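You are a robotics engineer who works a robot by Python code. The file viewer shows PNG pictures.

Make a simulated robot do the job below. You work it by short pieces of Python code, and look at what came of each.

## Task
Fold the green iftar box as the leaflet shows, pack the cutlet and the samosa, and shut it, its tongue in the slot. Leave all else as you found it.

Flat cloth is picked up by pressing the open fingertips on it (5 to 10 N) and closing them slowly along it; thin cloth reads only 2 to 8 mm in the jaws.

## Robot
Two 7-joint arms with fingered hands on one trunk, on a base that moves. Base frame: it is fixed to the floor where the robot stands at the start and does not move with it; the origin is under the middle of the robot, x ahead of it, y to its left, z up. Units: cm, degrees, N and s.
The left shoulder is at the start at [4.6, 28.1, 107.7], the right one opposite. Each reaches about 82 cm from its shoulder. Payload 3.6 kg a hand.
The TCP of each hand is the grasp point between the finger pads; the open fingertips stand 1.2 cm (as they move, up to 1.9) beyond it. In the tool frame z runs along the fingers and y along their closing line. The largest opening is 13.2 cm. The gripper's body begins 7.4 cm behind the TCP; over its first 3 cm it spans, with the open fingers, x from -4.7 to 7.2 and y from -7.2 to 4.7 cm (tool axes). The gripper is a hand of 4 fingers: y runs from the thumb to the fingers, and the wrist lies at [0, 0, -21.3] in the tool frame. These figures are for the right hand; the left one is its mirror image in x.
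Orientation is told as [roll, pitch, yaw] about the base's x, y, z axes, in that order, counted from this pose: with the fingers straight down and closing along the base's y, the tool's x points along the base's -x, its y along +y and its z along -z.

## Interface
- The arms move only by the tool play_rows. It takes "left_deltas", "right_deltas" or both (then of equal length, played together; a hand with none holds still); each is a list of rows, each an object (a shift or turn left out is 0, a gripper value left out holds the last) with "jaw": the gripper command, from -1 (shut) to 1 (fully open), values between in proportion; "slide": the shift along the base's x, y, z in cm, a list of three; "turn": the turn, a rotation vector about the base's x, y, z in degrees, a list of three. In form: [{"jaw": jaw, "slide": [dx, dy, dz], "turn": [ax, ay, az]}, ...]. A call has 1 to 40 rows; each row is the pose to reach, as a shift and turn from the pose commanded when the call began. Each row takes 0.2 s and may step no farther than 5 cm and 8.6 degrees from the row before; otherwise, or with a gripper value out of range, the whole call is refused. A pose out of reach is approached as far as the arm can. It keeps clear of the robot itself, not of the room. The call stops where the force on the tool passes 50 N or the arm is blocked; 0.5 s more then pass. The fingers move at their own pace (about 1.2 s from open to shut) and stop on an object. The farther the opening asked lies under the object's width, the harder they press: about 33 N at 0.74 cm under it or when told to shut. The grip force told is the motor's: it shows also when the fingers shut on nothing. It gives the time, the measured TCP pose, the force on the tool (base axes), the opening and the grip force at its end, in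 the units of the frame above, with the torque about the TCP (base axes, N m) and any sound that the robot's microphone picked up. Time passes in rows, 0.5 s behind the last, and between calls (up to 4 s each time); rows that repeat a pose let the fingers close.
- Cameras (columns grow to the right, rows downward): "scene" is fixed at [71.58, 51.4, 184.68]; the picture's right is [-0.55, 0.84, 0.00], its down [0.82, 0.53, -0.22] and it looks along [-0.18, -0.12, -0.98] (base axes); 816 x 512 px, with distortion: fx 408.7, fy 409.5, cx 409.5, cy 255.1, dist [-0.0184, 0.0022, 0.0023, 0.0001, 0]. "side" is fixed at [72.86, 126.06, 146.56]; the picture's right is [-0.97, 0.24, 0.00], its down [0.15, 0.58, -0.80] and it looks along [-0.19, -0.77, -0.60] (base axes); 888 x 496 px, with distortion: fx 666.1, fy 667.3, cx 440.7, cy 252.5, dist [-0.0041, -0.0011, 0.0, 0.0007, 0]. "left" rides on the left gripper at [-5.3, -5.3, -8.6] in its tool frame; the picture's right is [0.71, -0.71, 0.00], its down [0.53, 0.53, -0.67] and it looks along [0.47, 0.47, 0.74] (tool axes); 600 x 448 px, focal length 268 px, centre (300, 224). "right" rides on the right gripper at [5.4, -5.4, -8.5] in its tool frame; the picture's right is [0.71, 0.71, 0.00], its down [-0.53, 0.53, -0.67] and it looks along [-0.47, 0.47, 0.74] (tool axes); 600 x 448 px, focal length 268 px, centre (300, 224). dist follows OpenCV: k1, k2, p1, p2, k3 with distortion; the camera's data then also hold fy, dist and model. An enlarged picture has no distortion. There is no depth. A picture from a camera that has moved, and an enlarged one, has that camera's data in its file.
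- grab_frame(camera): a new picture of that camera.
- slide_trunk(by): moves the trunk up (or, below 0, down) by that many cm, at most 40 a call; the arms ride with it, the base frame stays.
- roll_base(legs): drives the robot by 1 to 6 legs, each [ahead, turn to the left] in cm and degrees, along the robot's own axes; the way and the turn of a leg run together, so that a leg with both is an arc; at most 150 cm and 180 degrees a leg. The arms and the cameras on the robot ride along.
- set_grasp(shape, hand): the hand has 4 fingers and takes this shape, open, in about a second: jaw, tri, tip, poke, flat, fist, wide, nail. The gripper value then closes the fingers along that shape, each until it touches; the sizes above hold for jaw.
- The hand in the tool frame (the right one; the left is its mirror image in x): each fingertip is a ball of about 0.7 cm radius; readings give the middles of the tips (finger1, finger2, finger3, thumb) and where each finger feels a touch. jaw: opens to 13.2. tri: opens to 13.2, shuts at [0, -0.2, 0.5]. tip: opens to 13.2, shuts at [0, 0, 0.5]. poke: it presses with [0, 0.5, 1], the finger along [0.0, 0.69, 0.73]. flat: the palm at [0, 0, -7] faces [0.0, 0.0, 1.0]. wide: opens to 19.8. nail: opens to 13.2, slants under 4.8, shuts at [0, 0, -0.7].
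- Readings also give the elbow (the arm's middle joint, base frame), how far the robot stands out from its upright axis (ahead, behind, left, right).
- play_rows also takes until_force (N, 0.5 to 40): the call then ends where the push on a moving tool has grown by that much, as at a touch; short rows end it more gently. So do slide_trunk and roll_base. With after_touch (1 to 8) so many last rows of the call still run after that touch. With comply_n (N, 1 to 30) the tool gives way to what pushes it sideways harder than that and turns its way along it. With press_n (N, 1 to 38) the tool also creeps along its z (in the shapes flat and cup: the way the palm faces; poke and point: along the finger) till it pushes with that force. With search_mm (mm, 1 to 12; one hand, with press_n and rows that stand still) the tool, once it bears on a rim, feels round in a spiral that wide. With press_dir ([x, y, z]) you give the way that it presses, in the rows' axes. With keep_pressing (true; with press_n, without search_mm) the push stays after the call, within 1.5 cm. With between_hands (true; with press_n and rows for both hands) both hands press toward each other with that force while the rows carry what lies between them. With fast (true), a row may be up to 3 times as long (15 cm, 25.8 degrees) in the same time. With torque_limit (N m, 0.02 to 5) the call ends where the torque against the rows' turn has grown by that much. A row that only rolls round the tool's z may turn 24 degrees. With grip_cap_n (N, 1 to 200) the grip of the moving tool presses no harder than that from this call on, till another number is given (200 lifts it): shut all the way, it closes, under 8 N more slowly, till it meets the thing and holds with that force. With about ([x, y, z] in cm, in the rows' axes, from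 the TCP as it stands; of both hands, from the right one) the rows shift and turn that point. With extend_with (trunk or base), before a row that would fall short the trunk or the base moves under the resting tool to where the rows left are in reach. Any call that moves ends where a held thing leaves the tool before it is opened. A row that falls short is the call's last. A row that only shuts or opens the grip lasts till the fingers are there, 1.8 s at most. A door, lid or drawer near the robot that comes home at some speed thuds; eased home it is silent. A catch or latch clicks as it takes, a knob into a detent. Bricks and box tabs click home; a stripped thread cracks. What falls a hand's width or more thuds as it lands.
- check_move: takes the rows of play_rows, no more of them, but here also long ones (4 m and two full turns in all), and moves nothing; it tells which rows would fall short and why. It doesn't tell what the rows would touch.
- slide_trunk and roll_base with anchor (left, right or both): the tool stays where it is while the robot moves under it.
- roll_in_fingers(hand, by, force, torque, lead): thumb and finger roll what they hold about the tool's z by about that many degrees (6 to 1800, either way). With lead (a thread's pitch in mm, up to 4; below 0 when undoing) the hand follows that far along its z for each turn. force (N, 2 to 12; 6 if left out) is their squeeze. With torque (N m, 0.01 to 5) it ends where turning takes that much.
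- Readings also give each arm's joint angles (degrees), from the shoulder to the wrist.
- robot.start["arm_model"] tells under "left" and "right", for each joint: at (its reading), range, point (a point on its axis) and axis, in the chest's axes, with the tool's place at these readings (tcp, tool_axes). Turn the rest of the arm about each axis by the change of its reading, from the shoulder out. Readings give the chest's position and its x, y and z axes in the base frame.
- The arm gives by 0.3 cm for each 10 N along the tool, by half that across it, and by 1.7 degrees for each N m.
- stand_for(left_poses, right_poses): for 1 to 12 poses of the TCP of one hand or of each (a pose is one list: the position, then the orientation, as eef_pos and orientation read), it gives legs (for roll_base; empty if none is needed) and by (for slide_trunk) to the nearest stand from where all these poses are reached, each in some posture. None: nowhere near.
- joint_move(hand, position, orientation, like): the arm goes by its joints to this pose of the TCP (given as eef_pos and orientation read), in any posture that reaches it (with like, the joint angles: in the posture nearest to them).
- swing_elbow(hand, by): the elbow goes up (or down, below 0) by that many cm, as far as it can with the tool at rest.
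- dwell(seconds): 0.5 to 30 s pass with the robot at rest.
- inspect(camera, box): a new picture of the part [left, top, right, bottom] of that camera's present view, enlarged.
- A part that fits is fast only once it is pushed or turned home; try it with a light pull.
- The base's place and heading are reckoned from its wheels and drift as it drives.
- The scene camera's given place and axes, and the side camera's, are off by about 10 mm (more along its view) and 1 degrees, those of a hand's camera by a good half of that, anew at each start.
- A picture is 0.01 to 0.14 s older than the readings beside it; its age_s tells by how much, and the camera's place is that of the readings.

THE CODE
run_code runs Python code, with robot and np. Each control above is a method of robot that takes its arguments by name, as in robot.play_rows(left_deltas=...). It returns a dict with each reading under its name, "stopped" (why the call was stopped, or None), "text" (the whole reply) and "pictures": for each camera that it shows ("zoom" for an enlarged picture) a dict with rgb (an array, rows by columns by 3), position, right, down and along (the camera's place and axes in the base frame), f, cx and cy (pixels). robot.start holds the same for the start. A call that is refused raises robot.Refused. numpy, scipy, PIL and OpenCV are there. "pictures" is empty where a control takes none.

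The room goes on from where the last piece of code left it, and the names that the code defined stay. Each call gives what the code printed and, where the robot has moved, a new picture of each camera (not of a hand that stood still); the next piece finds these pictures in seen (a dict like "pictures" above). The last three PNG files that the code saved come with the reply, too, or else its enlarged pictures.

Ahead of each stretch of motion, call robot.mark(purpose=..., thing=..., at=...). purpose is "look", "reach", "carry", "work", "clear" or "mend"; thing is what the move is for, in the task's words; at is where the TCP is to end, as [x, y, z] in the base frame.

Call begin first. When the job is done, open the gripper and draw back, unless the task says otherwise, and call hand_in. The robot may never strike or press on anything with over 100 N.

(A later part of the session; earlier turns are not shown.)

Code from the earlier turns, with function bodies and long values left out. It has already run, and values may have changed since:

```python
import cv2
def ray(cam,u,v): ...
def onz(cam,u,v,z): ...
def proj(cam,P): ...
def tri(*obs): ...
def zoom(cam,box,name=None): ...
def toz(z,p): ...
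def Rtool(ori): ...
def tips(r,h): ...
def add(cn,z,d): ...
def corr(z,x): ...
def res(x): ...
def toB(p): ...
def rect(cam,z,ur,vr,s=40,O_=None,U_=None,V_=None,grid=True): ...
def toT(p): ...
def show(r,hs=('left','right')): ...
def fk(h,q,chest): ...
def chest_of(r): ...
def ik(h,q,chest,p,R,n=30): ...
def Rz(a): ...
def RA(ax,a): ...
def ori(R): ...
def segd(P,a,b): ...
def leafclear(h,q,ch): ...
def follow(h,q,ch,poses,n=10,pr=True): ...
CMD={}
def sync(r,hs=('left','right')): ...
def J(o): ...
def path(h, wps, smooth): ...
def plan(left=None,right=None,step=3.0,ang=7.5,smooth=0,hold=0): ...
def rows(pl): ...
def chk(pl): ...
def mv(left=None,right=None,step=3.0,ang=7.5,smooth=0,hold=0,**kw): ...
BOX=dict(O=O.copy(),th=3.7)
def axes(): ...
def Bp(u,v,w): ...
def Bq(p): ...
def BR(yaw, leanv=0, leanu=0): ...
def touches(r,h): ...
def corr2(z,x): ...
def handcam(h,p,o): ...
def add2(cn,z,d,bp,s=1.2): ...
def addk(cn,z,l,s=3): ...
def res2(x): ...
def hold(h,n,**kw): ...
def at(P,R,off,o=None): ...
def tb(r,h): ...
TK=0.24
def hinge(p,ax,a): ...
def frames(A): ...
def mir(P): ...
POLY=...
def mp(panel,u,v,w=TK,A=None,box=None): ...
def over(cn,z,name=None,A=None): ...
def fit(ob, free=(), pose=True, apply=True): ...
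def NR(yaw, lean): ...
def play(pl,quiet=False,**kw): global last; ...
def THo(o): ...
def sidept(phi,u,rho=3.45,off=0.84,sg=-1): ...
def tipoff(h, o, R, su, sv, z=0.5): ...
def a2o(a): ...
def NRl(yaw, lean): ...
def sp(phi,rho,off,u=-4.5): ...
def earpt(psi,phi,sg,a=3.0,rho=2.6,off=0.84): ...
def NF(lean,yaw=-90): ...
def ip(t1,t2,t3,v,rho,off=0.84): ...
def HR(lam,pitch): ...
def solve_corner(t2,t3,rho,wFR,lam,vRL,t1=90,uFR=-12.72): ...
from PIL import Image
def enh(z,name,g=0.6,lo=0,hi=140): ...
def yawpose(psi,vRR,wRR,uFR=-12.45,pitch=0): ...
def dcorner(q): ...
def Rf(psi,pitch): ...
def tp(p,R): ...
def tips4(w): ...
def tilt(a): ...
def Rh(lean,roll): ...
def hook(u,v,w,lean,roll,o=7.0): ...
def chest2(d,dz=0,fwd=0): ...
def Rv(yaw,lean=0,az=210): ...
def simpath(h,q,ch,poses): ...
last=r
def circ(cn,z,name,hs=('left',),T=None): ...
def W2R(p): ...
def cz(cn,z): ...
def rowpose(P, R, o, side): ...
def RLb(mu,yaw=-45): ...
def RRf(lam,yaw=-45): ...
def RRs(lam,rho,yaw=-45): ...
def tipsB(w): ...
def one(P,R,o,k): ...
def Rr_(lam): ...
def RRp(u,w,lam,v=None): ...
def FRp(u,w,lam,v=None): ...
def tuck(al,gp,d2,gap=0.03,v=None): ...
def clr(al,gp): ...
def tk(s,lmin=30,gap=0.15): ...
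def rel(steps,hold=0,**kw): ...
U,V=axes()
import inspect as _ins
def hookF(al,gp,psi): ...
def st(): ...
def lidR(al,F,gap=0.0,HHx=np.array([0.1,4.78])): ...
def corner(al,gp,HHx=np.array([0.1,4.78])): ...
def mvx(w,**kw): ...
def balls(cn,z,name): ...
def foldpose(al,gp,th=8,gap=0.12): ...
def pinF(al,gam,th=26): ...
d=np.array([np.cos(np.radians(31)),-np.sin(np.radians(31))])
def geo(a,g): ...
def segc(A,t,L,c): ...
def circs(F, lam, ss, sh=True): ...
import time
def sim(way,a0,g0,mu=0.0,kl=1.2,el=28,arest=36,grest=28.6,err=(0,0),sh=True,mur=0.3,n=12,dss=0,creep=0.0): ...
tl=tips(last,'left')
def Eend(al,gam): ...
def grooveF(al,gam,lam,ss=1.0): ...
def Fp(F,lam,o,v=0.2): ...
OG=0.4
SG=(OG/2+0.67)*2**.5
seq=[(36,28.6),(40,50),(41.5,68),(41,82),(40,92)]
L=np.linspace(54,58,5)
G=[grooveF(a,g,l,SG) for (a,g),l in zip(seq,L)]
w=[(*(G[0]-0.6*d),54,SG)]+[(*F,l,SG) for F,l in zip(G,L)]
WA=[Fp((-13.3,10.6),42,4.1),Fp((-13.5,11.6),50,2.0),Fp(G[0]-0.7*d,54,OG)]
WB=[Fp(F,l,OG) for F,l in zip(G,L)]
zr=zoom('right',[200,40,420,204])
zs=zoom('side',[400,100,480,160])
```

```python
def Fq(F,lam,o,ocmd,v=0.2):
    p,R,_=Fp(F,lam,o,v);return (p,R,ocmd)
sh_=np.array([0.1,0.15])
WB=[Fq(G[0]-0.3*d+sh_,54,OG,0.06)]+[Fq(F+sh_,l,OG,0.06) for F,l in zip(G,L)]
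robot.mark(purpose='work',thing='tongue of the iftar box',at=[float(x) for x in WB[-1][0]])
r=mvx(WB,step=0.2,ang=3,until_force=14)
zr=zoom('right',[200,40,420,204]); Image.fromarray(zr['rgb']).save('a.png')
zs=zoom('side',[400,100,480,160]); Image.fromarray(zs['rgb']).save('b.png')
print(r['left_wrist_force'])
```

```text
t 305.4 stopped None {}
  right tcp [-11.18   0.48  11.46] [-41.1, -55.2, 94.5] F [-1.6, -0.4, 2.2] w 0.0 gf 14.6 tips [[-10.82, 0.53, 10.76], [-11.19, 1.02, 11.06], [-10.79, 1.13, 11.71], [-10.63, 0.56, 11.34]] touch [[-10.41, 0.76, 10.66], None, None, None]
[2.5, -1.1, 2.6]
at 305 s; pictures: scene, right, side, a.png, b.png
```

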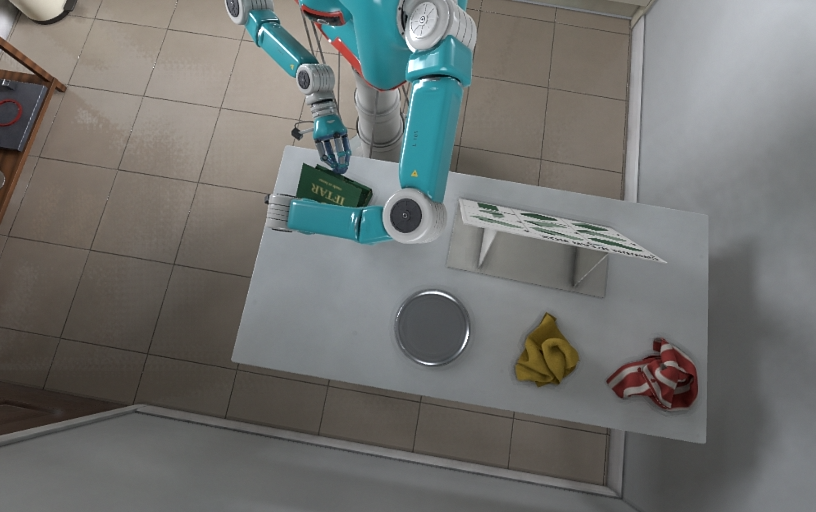

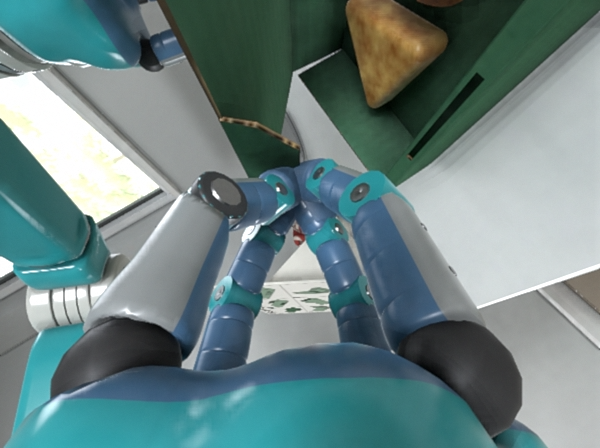

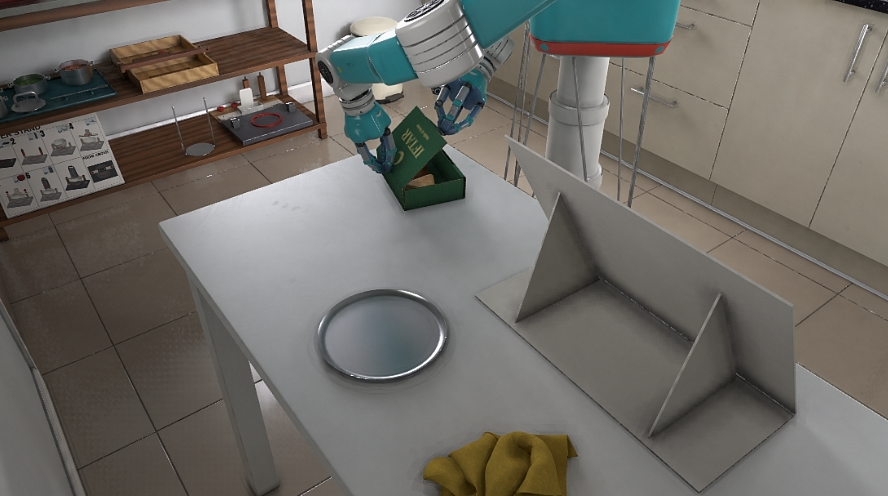

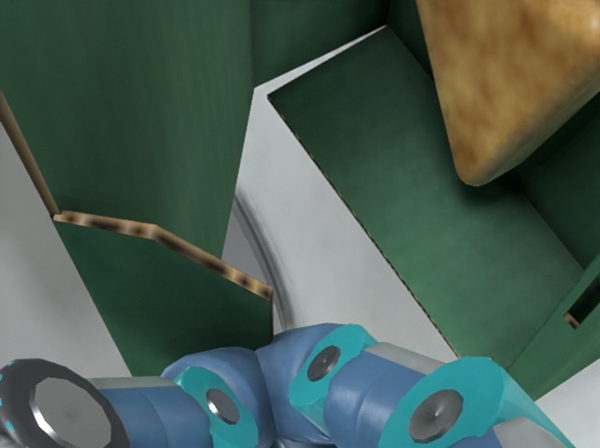

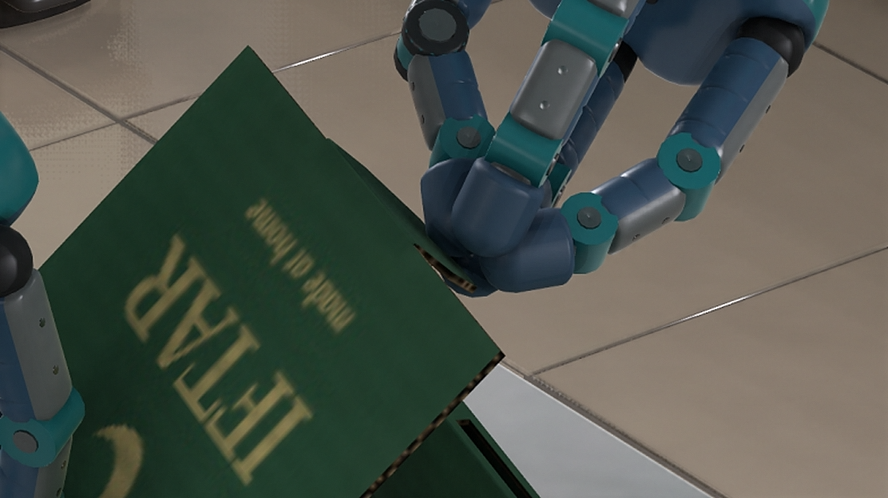

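```python
fit([('right',zr,{('g',16.33,-2.81,TK/2):(56,216),('g',17.52,-2.81,TK/2):(156,232),('g',18.91,-1.81,TK/2):(272,294)}),
     ('side',zs,{('g',18.91,1.81,TK/2):(476,288),('l',16.33,8.1,TK/2):(503,353),('l',16.33,-8.1,0):(248,45),('g',16.33,2.81,TK/2):(415,245)})],free=('l','g'),pose=False)
st()
zs2=zoom('side',[370,100,495,215]);over('side',zs2,'a.png')
zc=zoom('scene',[285,150,385,215]);over('scene',zc,'b.png')
zr2=zoom('right',[150,0,500,262]);over('right',zr2,'c.png')
print(Bq(tips(last,'left')).round(2),tb(last,'left'))
```

```text
pose [55.19 16.17] 7.13 {'l': 48.1, 'g': 89.3} res [ 0.03  0.01  0.01  0.01  0.02 -0.   -0.02 -0.02  0.07 -0.11  0.01 -0.1
  0.06 -0.07]
al 42.1 gp 47.3 gam 89.3 T [-8.5   0.   12.55] tip [-10.25   0.    10.66] F [-10.82   0.53  10.76] along 0.31 norm 0.37 psi 40.0
[[ 1.44 -0.44  5.15]
 [ 1.56  0.38  5.23]
 [ 0.72  0.31  5.3 ]
 [ 0.83 -0.33  5.53]] []
at 305 s; pictures: a.png, b.png, c.png
```

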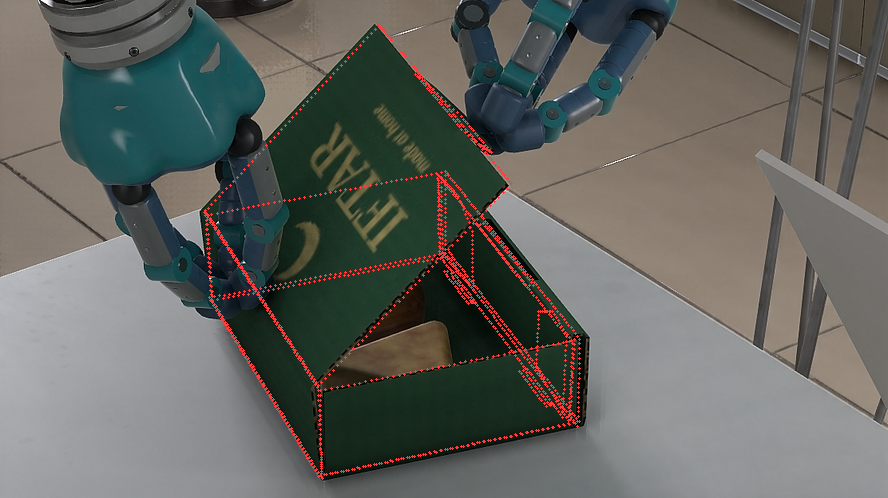

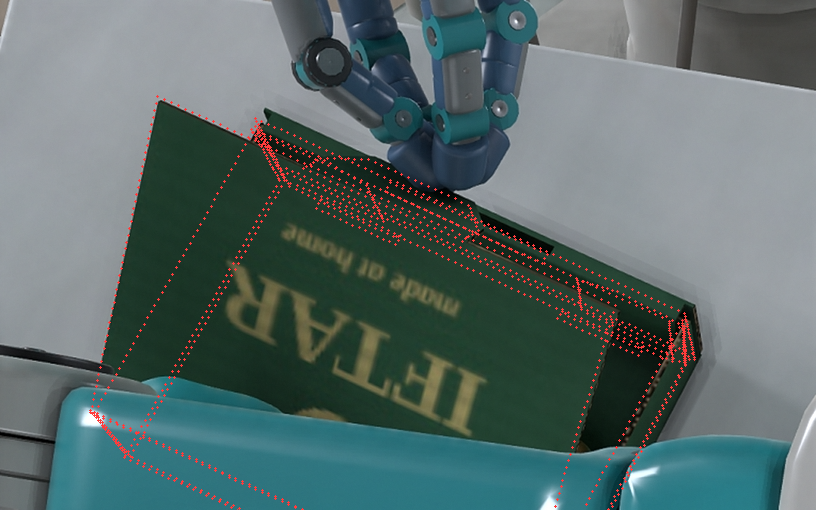

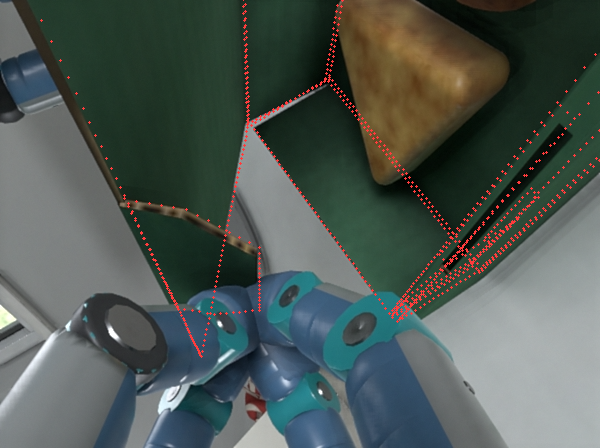

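```python
for pn,P in POLY: print(pn,np.round(P,2).tolist(),Bq(np.array([mp(pn,u,v,0) for u,v in P])).round(2).tolist() if pn in('st','f','sL','b') else '')
zs3=zoom('side',[395,165,475,215]);enh(zs3,'a.png',0.6,0,140) if False else Image.fromarray(np.clip((zs3['rgb']/255.)**0.6*255,0,255).astype(np.uint8)).save('a.png')
Image.fromarray(np.clip((zc['rgb']/255.)**0.6*255,0,255).astype(np.uint8)).save('b.png')
Image.fromarray(np.clip((zr2['rgb']/255.)**0.6*255,0,255).astype(np.uint8)).save('c.png')
```

```text
base [[0.1, 8.05], [0.1, -8.05], [-11.85, -8.05], [-11.85, 8.05]] 
base [[-11.34, 3.21], [-11.34, 6.39], [-10.97, 6.39], [-10.97, 3.21]] 
base [[-11.34, -3.21], [-11.34, -6.39], [-10.97, -6.39], [-10.97, -3.21]] 
sL [[-0.04, 8.05], [-0.04, 12.49], [-11.46, 12.49], [-11.46, 8.05]] [[-0.04, 8.17, 0.14], [-0.04, 8.5, 4.57], [-11.46, 8.5, 4.57], [-11.46, 8.17, 0.14]]
sR [[-0.04, -8.05], [-0.04, -12.49], [-11.46, -12.49], [-11.46, -8.05]] 
eL [[-11.46, 8.35], [-11.46, 12.39], [-14.0, 12.39], [-15.6, 11.37], [-15.6, 8.35]] 
eR [[-11.46, -8.35], [-11.46, -12.39], [-14.0, -12.39], [-15.6, -11.37], [-15.6, -8.35]] 
f [[-11.85, 8.2], [-16.24, 8.2], [-16.24, -8.2], [-11.85, -8.2]] [[-11.97, 8.2, 0.15], [-11.97, 8.2, 4.54], [-11.97, -8.2, 4.54], [-11.97, -8.2, 0.15]]
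st [[-16.39, 3.0], [-16.76, 3.0], [-16.76, -3.0], [-16.39, -3.0]] [[-11.69, 3.0, 4.65], [-11.32, 3.0, 4.69], [-11.32, -3.0, 4.69], [-11.69, -3.0, 4.65]]
i [[-16.93, 7.85], [-21.17, 7.58], [-21.17, 6.35], [-21.39, 6.1], [-21.39, 3.47], [-21.17, 3.25], [-21.17, -3.25], [-21.39, -3.47], [-21.39, -6.1], [-21.17, -6.35], [-21.17, -7.58], [-16.93, -7.85]] 
b [[0.1, 8.1], [4.73, 8.1], [4.73, -8.1], [0.1, -8.1]] [[0.22, 8.1, 0.15], [0.23, 8.1, 4.78], [0.23, -8.1, 4.78], [0.22, -8.1, 0.15]]
l [[4.73, 8.1], [16.33, 8.1], [16.33, -8.1], [4.73, -8.1]] 
g [[16.33, 2.81], [17.52, 2.81], [18.91, 1.81], [18.91, -1.81], [17.52, -2.81], [16.33, -2.81]]
at 305 s; pictures: a.png, b.png, c.png
```

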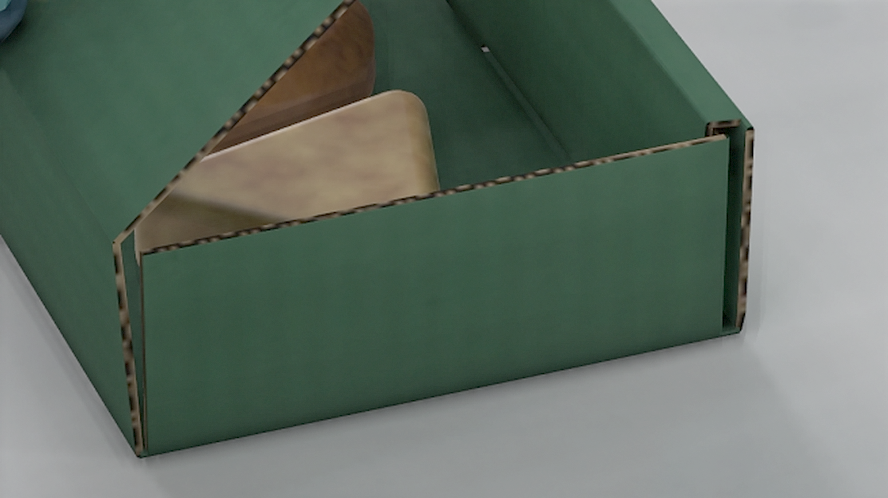

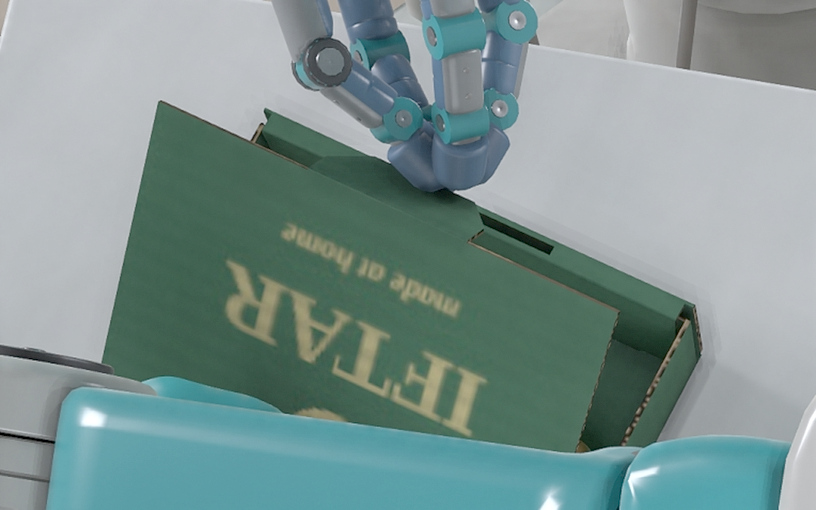

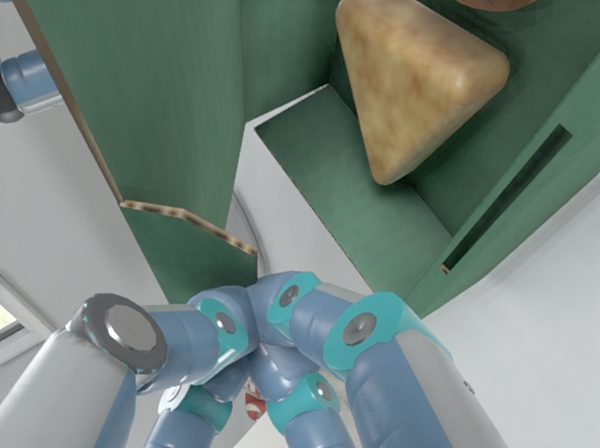

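```python
B0=dict(BOX);
OBS=[('side',zs3,{('sL',-0.04,12.49,0):(141,254),('sL',-11.46,12.49,0):(727,139),('f',-16.24,8.2,TK/2):(750,128),('f',-11.85,8.2,TK/2):(740,328),('b',4.73,8.1,TK/2):(117,243),('b',0.1,8.1,TK/2):(140,455)}),
 ('scene',zc,{('f',-16.24,-8.2,0):(265,109),('f',-16.24,8.2,0):(695,305),('l',16.33,-8.1,0):(160,100),('l',16.33,8.1,0):(618,312),('st',-16.39,3,0):(554,247)}),
 ('right',zr2,{('st',-16.39,-3,0):(572,135),('st',-16.76,-3,0):(560,124),('st',-16.39,3,0):(449,271),('st',-16.76,3,0):(441,265),('sL',-0.04,12.49,TK):(255,128)}),
 ('right',zr,{('g',16.33,-2.81,TK/2):(56,216),('g',17.52,-2.81,TK/2):(156,232),('g',18.91,-1.81,TK/2):(272,294)}),
 ('side',zs,{('g',18.91,1.81,TK/2):(476,288),('l',16.33,8.1,TK/2):(503,353),('l',16.33,-8.1,0):(248,45),('g',16.33,2.81,TK/2):(415,245)})]
fit(OBS,free=('b','l','g','f','sL'),apply=False)
fit(OBS,free=('b','l','g','sL'),apply=False)
print(B0, U, V)
```

```text
pose [55.03 16.23] 7.07 {'b': 86.7, 'l': 51.4, 'g': 87.9, 'f': 89.0, 'sL': 86.9} res [ 0.07  0.03  0.07 -0.01 -0.01  0.03  0.01  0.06  0.01 -0.02  0.   -0.03
 -0.04 -0.07 -0.08 -0.07 -0.17  0.03 -0.13 -0.03 -0.08 -0.04 -0.06  0.07
 -0.11  0.01 -0.15  0.11 -0.15  0.03 -0.13 -0.06  0.05 -0.01  0.01  0.02
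  0.    0.02 -0.01  0.02  0.02 -0.02 -0.02 -0.02  0.02  0.02]
pose [54.97 16.2 ] 6.96 {'b': 86.0, 'l': 52.0, 'g': 88.0, 'sL': 87.0} res [ 0.1   0.    0.11 -0.03 -0.04  0.04  0.05  0.05 -0.   -0.02  0.04 -0.04
 -0.03 -0.07 -0.09 -0.04 -0.16  0.02 -0.13 -0.02 -0.09 -0.02 -0.07  0.06
 -0.12 -0.   -0.17  0.09 -0.16  0.01 -0.1  -0.05  0.05 -0.    0.01  0.02
  0.    0.02 -0.02  0.03  0.01 -0.02 -0.   -0.03  0.01  0.02]
{'O': array([55.19202855, 16.16939113,  0.        ]), 'th': np.float64(7.133938224910484)} [0.99225855 0.12418925 0.        ] [-0.12418925  0.99225855  0.        ]
at 305 s; pictures: none, as the robot has not moved
```

```python
fit(OBS,free=('b','l','g','f','sL'));U,V=axes()[:2]
H0=tuple(Bq(mp('l',4.73,0,TK/2))[[0,2]]);print('H0',np.round(H0,2));st()
print('slot',Bq(mp('st',-16.39,0,0)).round(2),Bq(mp('st',-16.76,0,0)).round(2))
print('cmd tips',tipsB((*CMD['right'],OG)).round(2).tolist(),'cmd tcp',Bq(CMD['right'][0]).round(2),'read',Bq(last['right_eef_pos']).round(2))
src=_ins.getsource(sim).replace("creep=0.0):","creep=0.0,K=30.):").replace("K=30.;out","out")
exec(src)
def hold2(al,gam,psi,ss,R=0.65,Ro=0.8):
    T,t=geo(np.radians(al),np.radians(gam));T=np.array(T);t=np.array(t);n=np.array([t[1],-t[0]]);p=np.radians(psi)
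    F=T+2.46*t+R*(np.cos(p)*n+np.sin(p)*t) if psi>=0 else T+(2.46+psi/50)*t+R*n
    a=np.radians(al);e=(-np.cos(a),np.sin(a))
    for l in np.arange(110,-30,-0.1):
        Rr=F+ss*np.array([np.cos(np.radians(l)),np.sin(np.radians(l))])
        if min(segc(T,t,2.46,Rr)[2],segc(H0,e,11.6,Rr)[2])<Ro: break
    return (F[0],F[1],l,ss)
print(np.round(hold2(42,88,40,0.75,0.62,0.66),2))
for a,ss in[(42,1.5),(41.5,2.3),(40,2.9),(37,3.3),(31,3.7),(24,4.0),(19,4.27)]: print(a,np.round(hold2(a,89,42,ss),2))
```

```text
pose [55.03 16.23] 7.07 {'b': 86.7, 'l': 51.4, 'g': 87.9, 'f': 89.0, 'sL': 86.9} res [ 0.07  0.03  0.07 -0.01 -0.01  0.03  0.01  0.06  0.01 -0.02  0.   -0.03
 -0.04 -0.07 -0.08 -0.07 -0.17  0.03 -0.13 -0.03 -0.08 -0.04 -0.06  0.07
 -0.11  0.01 -0.15  0.11 -0.15  0.03 -0.13 -0.06  0.05 -0.01  0.01  0.02
  0.    0.02 -0.01  0.02  0.02 -0.02 -0.02 -0.02  0.02  0.02]
H0 [0.37 4.77]
al 41.9 gp 46.0 gam 87.9 T [-8.27 -0.   12.52] tip [-10.06   0.    10.66] F [-10.67   0.44  10.76] along 0.35 norm 0.38 psi 42.0
slot [-11.77  -0.     4.66] [-11.4   0.    4.7]
cmd tips [[-10.86, 0.11, 10.53], [-11.47, 1.1, 10.91], [-10.82, 1.1, 11.95], [-10.21, 0.11, 11.57]] cmd tcp [-11.18   0.31  11.45] read [-11.02   0.39  11.46]
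[-10.58  10.81  60.2    0.75]
42 [-10.58  10.75  59.1    1.5 ]
41.5 [-10.63  10.65  55.4    2.3 ]
40 [-10.78  10.36  55.2    2.9 ]
37 [-11.06   9.77  55.6    3.3 ]
31 [-11.52   8.55  52.5    3.7 ]
24 [-11.89   7.07  43.1    4.  ]
19 [-12.05   5.99  40.6    4.27]
at 305 s; pictures: none, as the robot has not moved
```

```python
FIX=[((-11.93,w),0.12) for w in np.arange(4.54,2.0,-0.08)]+[((-11.85,4.58),0.08),((-11.32,4.62),0.08),((-11.2,4.6),0.1),((-11.12,4.58),0.1)]
def mkpath(psi,R=0.65):
    return [(-10.62,10.78,58,0.8)]+[hold2(a,g,psi,ss,R) for a,g,ss in[(42,88,1.5),(41.5,88,2.3),(40,88,2.9),(37,88,3.3),(31,88,3.7),(25,88,4.0),(19.5,89,4.27)]]
t0=time.time()
for psi in(42,55):
    w=mkpath(psi);print(psi,np.round(w,2).tolist())
    for K in(1.5,10):
      for sh in(True,False):
        for mu in(0,0.4):
            res=[]
            for e,ds in[((0,0),0),((.15,0),0),((-.15,0),0),((0,.15),0),((0,-.15),0),((-.08,-.1),.25),((.08,.1),-.25)]:
                ww=np.array(w);ww[1:,:2]+=e;ww[1:,3]+=ds
                res.append(sim(ww,42,88,mu,kl=1.0,el=36,grest=52,sh=sh,K=K,n=6)[0][-1])
            print(' K',K,'sh',sh,'mu',mu,res,round(time.time()-t0))
```

```text
42 [[-10.62, 10.78, 58.0, 0.8], [-10.61, 10.79, 58.1, 1.5], [-10.66, 10.69, 54.4, 2.3], [-10.82, 10.4, 54.2, 2.9], [-11.1, 9.81, 54.6, 3.3], [-11.56, 8.58, 51.5, 3.7], [-11.89, 7.31, 41.7, 4.0], [-12.03, 6.1, 40.1, 4.27]]
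 K 1.5 sh True mu 0 [(19, 54), (20, 54), (19, 54), (20, 54), (19, 54), (20, 54), (19, 54)] 4
 K 1.5 sh True mu 0.4 [(36, 91), (36, 91), (36, 91), (36, 91), (36, 91), (36, 91), (36, 91)] 10
 K 1.5 sh False mu 0 [(19, 53), (20, 53), (19, 53), (20, 53), (19, 53), (20, 53), (19, 53)] 13
 K 1.5 sh False mu 0.4 [(36, 90), (36, 90), (36, 90), (36, 90), (36, 90), (36, 90), (36, 90)] 17
 K 10 sh True mu 0 [(19, 56), (36, 72), (19, 56), (20, 56), (36, 71), (20, 56), (5, 57)] 22
 K 10 sh True mu 0.4 [(36, 92), (36, 92), (36, 91), (36, 92), (36, 92), (36, 92), (36, 91)] 27
 K 10 sh False mu 0 [(19, 56), (36, 71), (19, 56), (20, 56), (36, 71), (20, 56), (36, 70)] 30
 K 10 sh False mu 0.4 [(36, 91), (36, 91), (36, 90), (36, 91), (36, 91), (36, 91), (36, 90)] 33
55 [[-10.62, 10.78, 58.0, 0.8], [-10.6, 10.64, 62.5, 1.5], [-10.65, 10.54, 57.2, 2.3], [-10.8, 10.25, 56.4, 2.9], [-11.07, 9.66, 57.5, 3.3], [-11.52, 8.44, 57.0, 3.7], [-11.84, 7.18, 45.8, 4.0], [-11.97, 5.97, 42.9, 4.27]]
 K 1.5 sh True mu 0 [(19, 54), (20, 55), (19, 54), (20, 54), (19, 54), (20, 54), (19, 54)] 36
 K 1.5 sh True mu 0.4 [(36, 91), (36, 91), (36, 90), (36, 91), (36, 90), (36, 91), (36, 90)] 40
 K 1.5 sh False mu 0 [(19, 53), (20, 53), (19, 53), (20, 53), (19, 53), (20, 53), (19, 53)] 42
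 K 1.5 sh False mu 0.4 [(36, 90), (36, 90), (36, 89), (36, 90), (36, 90), (36, 90), (36, 89)] 45
 K 10 sh True mu 0 [(19, 56), (36, 71), (19, 56), (20, 56), (36, 71), (20, 56), (19, 56)] 47
 K 10 sh True mu 0.4 [(36, 91), (36, 92), (36, 91), (36, 92), (36, 91), (36, 92), (36, 91)] 49
 K 10 sh False mu 0 [(19, 56), (36, 71), (19, 56), (20, 56), (36, 70), (20, 56), (36, 70)] 51
 K 10 sh False mu 0.4 [(36, 90), (36, 91), (36, 90), (36, 91), (36, 90), (36, 91), (36, 90)] 53
at 305 s; pictures: none, as the robot has not moved
```

```python
CMD['right']=(np.array(last['right_eef_pos'],float),CMD['right'][1])
OT=5.4;SS=(OT/2+0.67)*2**.5
W=[Fq((-11.4,10.75),57,0.0,0.06,0.4),Fq((-12.1,10.9),54,0.0,0.06,0.4),Fp((-12.6,11.2),48,2.0,0.35),Fp((-12.6,11.8),40,OT,0.3)]
robot.mark(purpose='work',thing='tongue of the iftar box',at=[float(x) for x in W[-1][0]])
r=mvx(W,step=0.45,ang=4)
zr=zoom('right',[200,20,450,210]); Image.fromarray(zr['rgb']).save('a.png')
zs=zoom('side',[400,100,480,160]); Image.fromarray(zs['rgb']).save('b.png')
zs3=zoom('side',[395,165,475,215]); Image.fromarray(over('side',zs3)).save('c.png')
print(r['left_wrist_force'],tipsB((*CMD['right'],OT)).round(2).tolist())
```

```text
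t 308.0 stopped None {}
  right tcp [-12.01   2.01  14.68] [-12.2, -50.6, 71.0] F [-0.5, -0.2, 0.5] w 5.47 gf 0.0 tips [[-12.67, 0.48, 11.8], [-14.41, 4.18, 13.91], [-10.85, 4.25, 17.02], [-9.11, 0.44, 14.85]] touch []
[0.4, 0.9, 4.1] [[-12.6, 0.3, 11.8], [-14.4, 4.16, 13.95], [-10.75, 4.16, 17.01], [-8.95, 0.3, 14.86]]
at 308 s; pictures: scene, right, side, a.png, b.png, c.png
```

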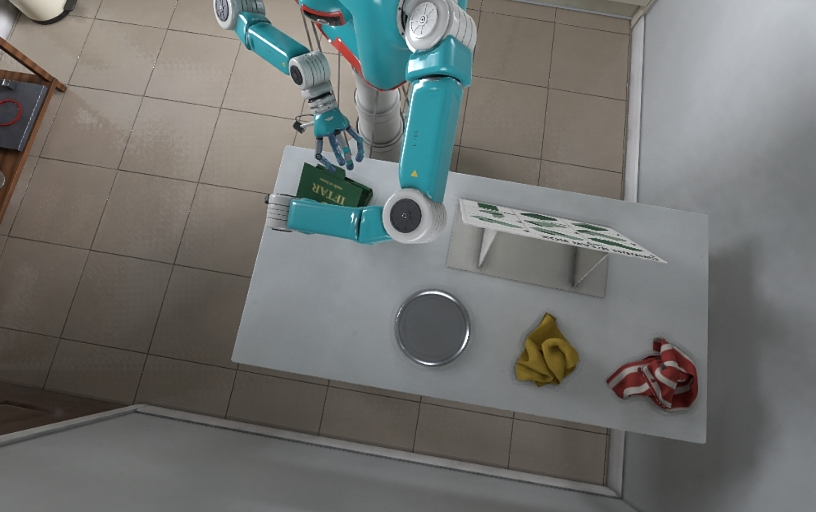

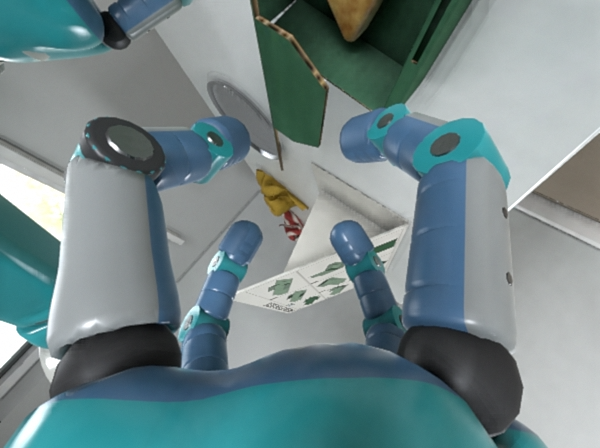

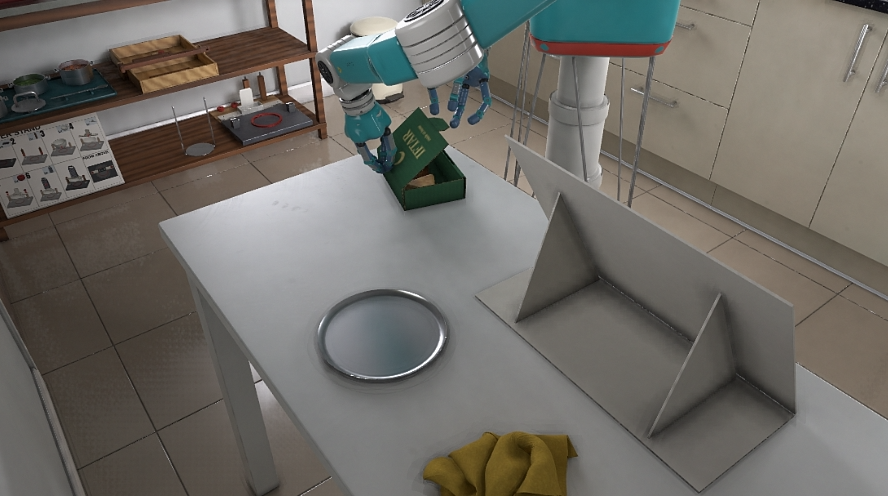

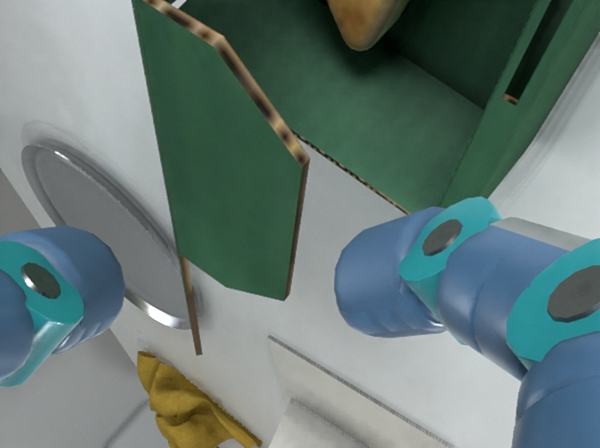

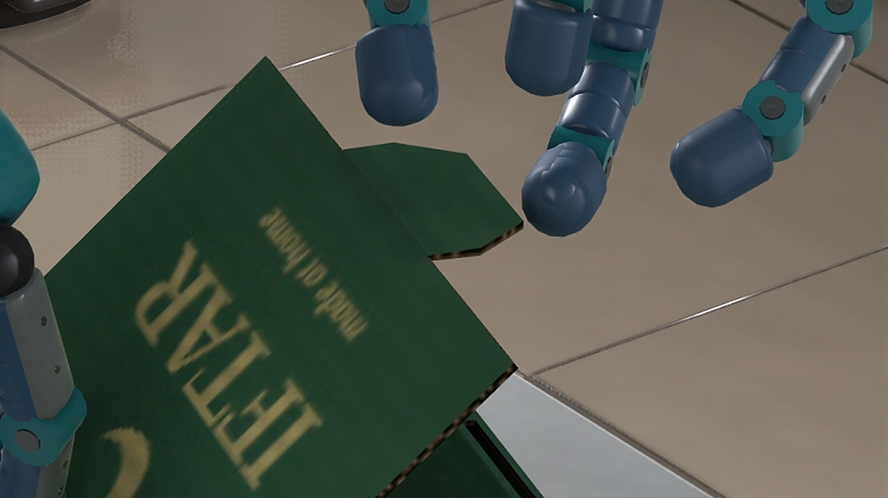

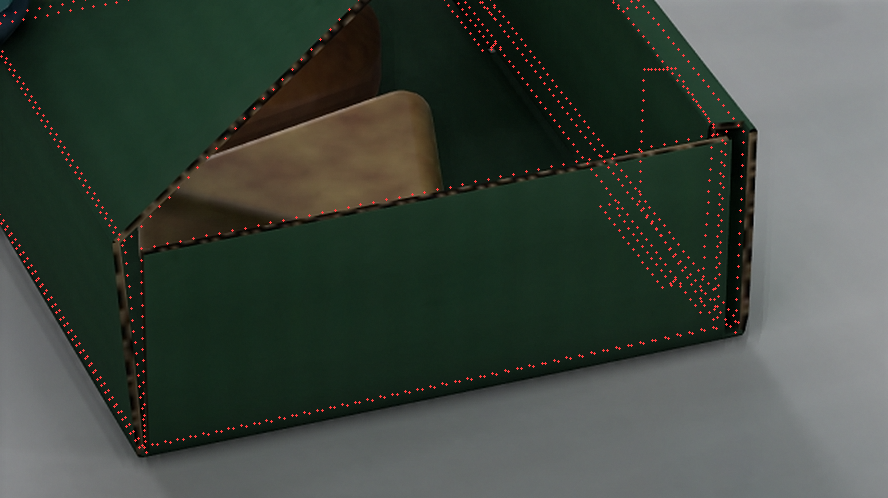

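```python
fit([('right',zr,{('g',17.52,-2.81,TK/2):(218,41),('g',18.91,-1.81,TK/2):(306,163),('g',17.52,2.81,0):(228,287),('g',18.91,1.81,0):(285,300),('l',16.33,8.1,0):(197,354)}),
     ('side',zs,{('g',18.91,1.81,TK/2):(522,225),('g',17.52,2.81,TK/2):(481,251),('l',16.33,8.1,TK/2):(516,368),('l',16.33,-8.1,0):(266,56),('g',18.91,-1.81,0):(467,154)})],free=('l','g'),pose=False)
st()
balls('right',zr,'a.png');balls('side',zs,'b.png')
```

```text
pose [55.03 16.23] 7.07 {'l': 53.8, 'g': 42.8} res [ 0.07  0.12  0.02  0.03 -0.01  0.04 -0.    0.04  0.02  0.06 -0.01  0.04
 -0.02  0.04  0.04 -0.06 -0.13  0.01 -0.08  0.01]
al 39.5 gp 3.3 gam 42.8 T [-8.59  0.   12.14] tip [-11.16  -0.    11.99] F [-12.67   0.48  11.8 ] along 1.51 norm -0.23 psi 99.0
at 308 s; pictures: a.png, b.png
```

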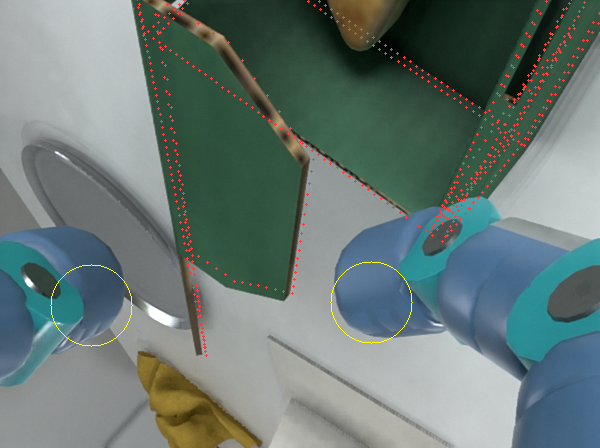

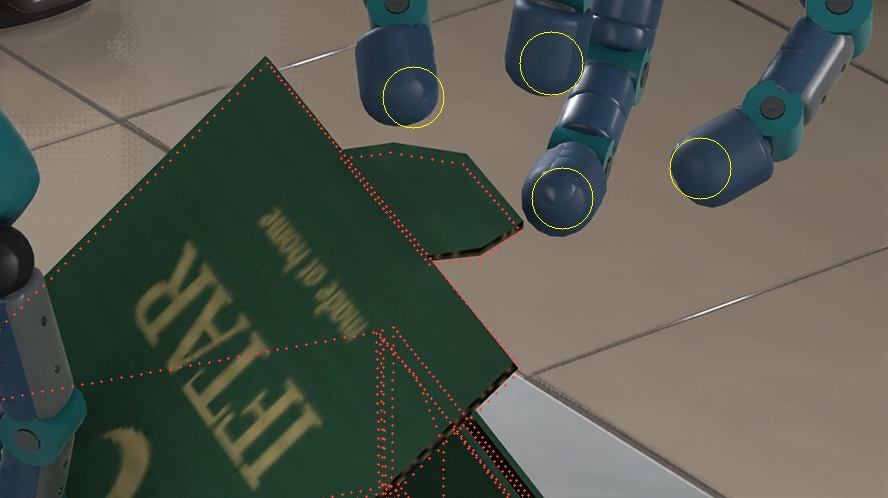

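```python
def sweep(al,ang,rad,ss=None,Ro=0.8):
    # ball centre at 'rad' from the crease, 'ang' degrees below -u; rear finger on the lid
    ss=ss or SS;a=np.radians(al);T=np.array(geo(a,0)[0]);F=T+rad*np.array([-np.cos(np.radians(ang)),-np.sin(np.radians(ang))])
    m=np.array([np.sin(a),np.cos(a)]);e=np.array([np.cos(a),-np.sin(a)]);dn=Ro-(F-T)@m;Rr=F+dn*m+np.sqrt(ss**2-dn**2)*e
    return (F[0],F[1],np.degrees(np.arctan2(*(Rr-F)[::-1])),ss)
t0=time.time()
for als in[(18,18,18,18,18),(12,12,13,15,17.5)]:
  for K,sh,mu in[(1.5,True,0),(1.5,False,0),(10,True,0),(10,False,0),(1.5,False,0.3),(10,True,0.6)]:
    res=[]
    for rad in(2.5,2.6,2.7,2.8,2.9,3.0,3.1,3.2):
        w=[sweep(a,an,rad) for a,an in zip(als,(43-als[0]-24,43-als[0]-8,36,48,60))]
        res.append(sim(w,als[0],43,mu,kl=1.0,el=45,arest=39.5,grest=43,sh=sh,K=K,n=6)[0][-1])
    print(als[0],'K',K,'sh',sh,'mu',mu,res,round(time.time()-t0))
```

```text
18 K 1.5 sh True mu 0 [(5, 44), (5, 44), (5, 45), (4, 45), (4, 45), (18, 43), (18, 43), (18, 43)] 4
18 K 1.5 sh False mu 0 [(5, 44), (5, 44), (5, 45), (4, 45), (4, 45), (18, 43), (18, 43), (18, 43)] 8
18 K 10 sh True mu 0 [(5, 44), (5, 44), (4, 45), (4, 45), (4, 45), (18, 90), (18, 84), (18, 43)] 12
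18 K 10 sh False mu 0 [(5, 44), (5, 44), (4, 45), (4, 45), (4, 45), (18, 90), (18, 84), (18, 43)] 16
18 K 1.5 sh False mu 0.3 [(5, 45), (5, 45), (5, 45), (5, 46), (17, 88), (18, 83), (18, 43), (18, 43)] 19
18 K 10 sh True mu 0.6 [(16, 95), (16, 94), (16, 94), (16, 93), (16, 93), (17, 92), (17, 90), (18, 84)] 21
12 K 1.5 sh True mu 0 [(5, 44), (4, 45), (4, 45), (4, 45), (18, 43), (18, 43), (18, 43), (18, 43)] 25
12 K 1.5 sh False mu 0 [(5, 44), (4, 45), (4, 45), (4, 45), (18, 43), (18, 43), (18, 43), (18, 43)] 27
12 K 10 sh True mu 0 [(4, 44), (4, 44), (4, 45), (4, 45), (4, 45), (18, 89), (18, 85), (17, 43)] 31
12 K 10 sh False mu 0 [(4, 44), (4, 44), (4, 45), (4, 45), (4, 45), (18, 89), (18, 85), (17, 43)] 36
12 K 1.5 sh False mu 0.3 [(5, 45), (5, 45), (4, 46), (16, 88), (16, 88), (16, 87), (18, 43), (18, 43)] 40
12 K 10 sh True mu 0.6 [(16, 95), (16, 94), (16, 93), (16, 93), (16, 92), (16, 91), (16, 90), (17, 84)] 43
at 308 s; pictures: none, as the robot has not moved
```

```python
Image.fromarray(robot.start['pictures']['right']['rgb']).resize((1200,896)).save('a.png')
zf=zoom('right',[300,60,560,254]);Image.fromarray(zf['rgb']).save('b.png')
print(robot.start['right_width'])
def toolray(px,y=-0.85):
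    o=np.array([5.4,-5.4,-8.5]);dd=np.array([.707,.707,0])*(px[0]-300)/268+np.array([-.526,.526,-.669])*(px[1]-224)/268+np.array([-.473,.473,.743])
    return (o+dd*(y-o[1])/dd[1]).round(2)
for o,k1,k2 in[(0.68,(331,161),(378,179)),(4.0,(369,132),(426,152)),(4.7,(376,126),(433,149)),(5.45,(385,121),(444,144))]:
    a=toolray(k1);b=toolray(k2,-1.1);tp=np.array([o/2+.67,0,.5]);print(o,a,b,'beta',round(np.degrees(np.arctan2(a[0]-tp[0],tp[2]-a[2])),1),'len',round(np.hypot(a[0]-tp[0],tp[2]-a[2]),2))
```

```text
13.2
0.68 [ 2.58 -0.85  1.  ] [ 4.1  -1.1  -2.27] beta 107.7 len 1.65
4.0 [ 4.34 -0.85  0.83] [ 5.4  -1.1  -2.53] beta 101.2 len 1.7
4.7 [ 4.64 -0.85  0.84] [ 5.56 -1.1  -2.59] beta 101.9 len 1.66
5.45 [ 4.97 -0.85  0.69] [ 5.79 -1.1  -2.67] beta 96.9 len 1.59
at 308 s; pictures: a.png, b.png
```

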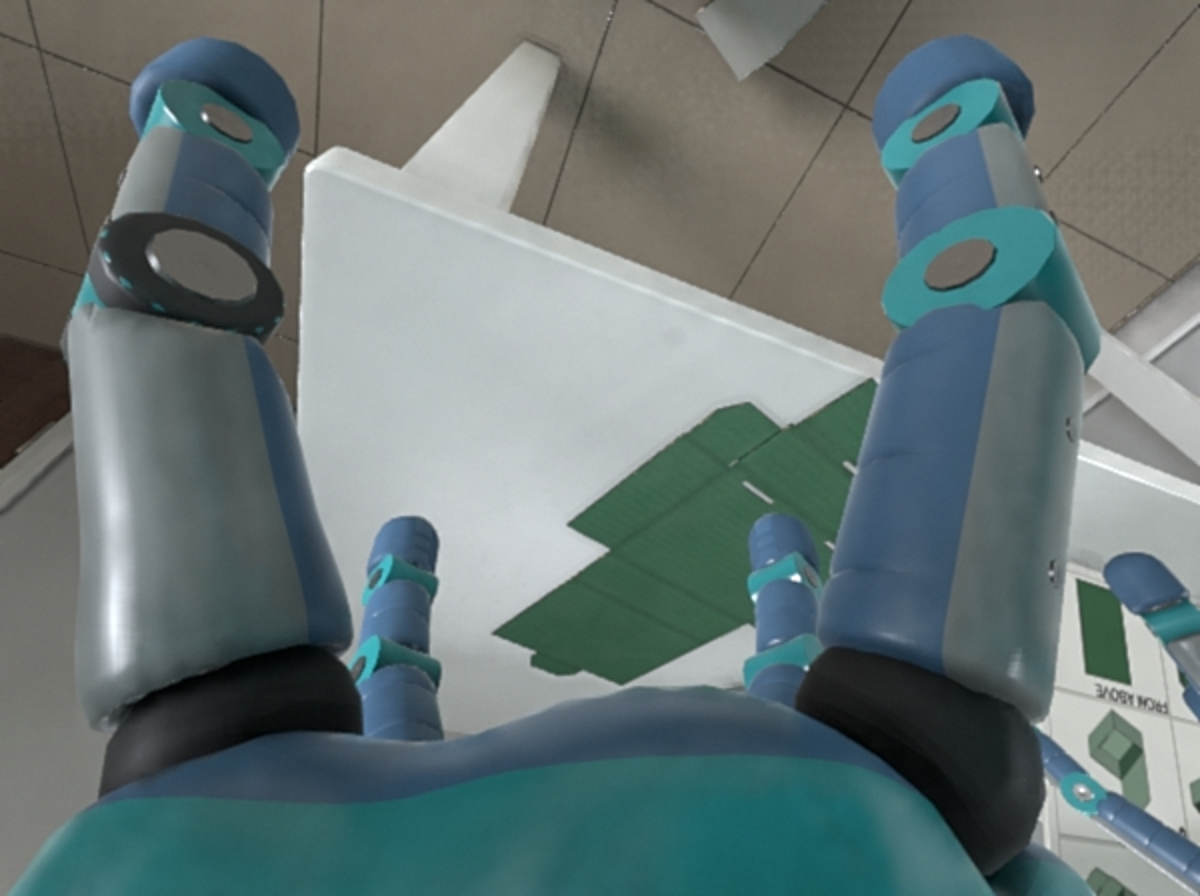

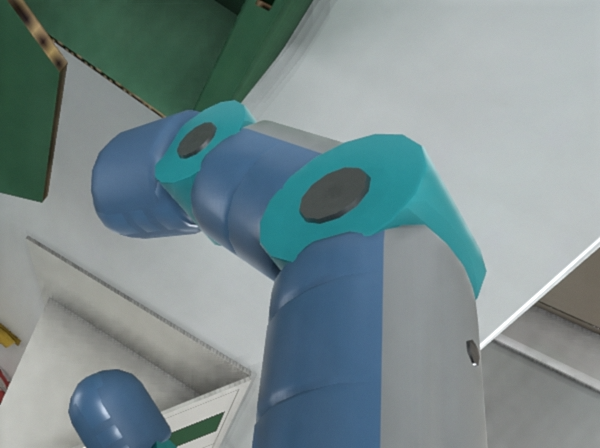

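```python
zk=zoom('side',[445,88,490,133]);Image.fromarray(zk['rgb']).save('a.png')
c=cz('side',zk);p0=np.array(last['right_eef_pos']);R0=Rtool(last['right_orientation'])
print('cam dir in tool',(R0.T@(c['position']-p0)/np.linalg.norm(c['position']-p0)).round(2), zk['rgb'].shape)
print('tips tool',((tips(last,'right')-p0)@R0).round(2).tolist())
im=zk['rgb'].copy()
for y in np.arange(0,8):
    for z in np.arange(-7,3):
        px=proj(c,np.array([p0+R0@[0,y,z]]))[0];cv2.circle(im,(int(px[0]),int(px[1])),2 if (y and z) else 4,(255,255,0),-1)
Image.fromarray(im).save('b.png')
```

```text
cam dir in tool [-0.9   0.15  0.4 ] (498, 888, 3)
tips tool [[3.28, 0.04, 0.55], [0.03, 3.29, 0.5], [-3.41, 0.04, 0.47], [-0.05, -3.26, 0.49]]
at 308 s; pictures: a.png, b.png
```

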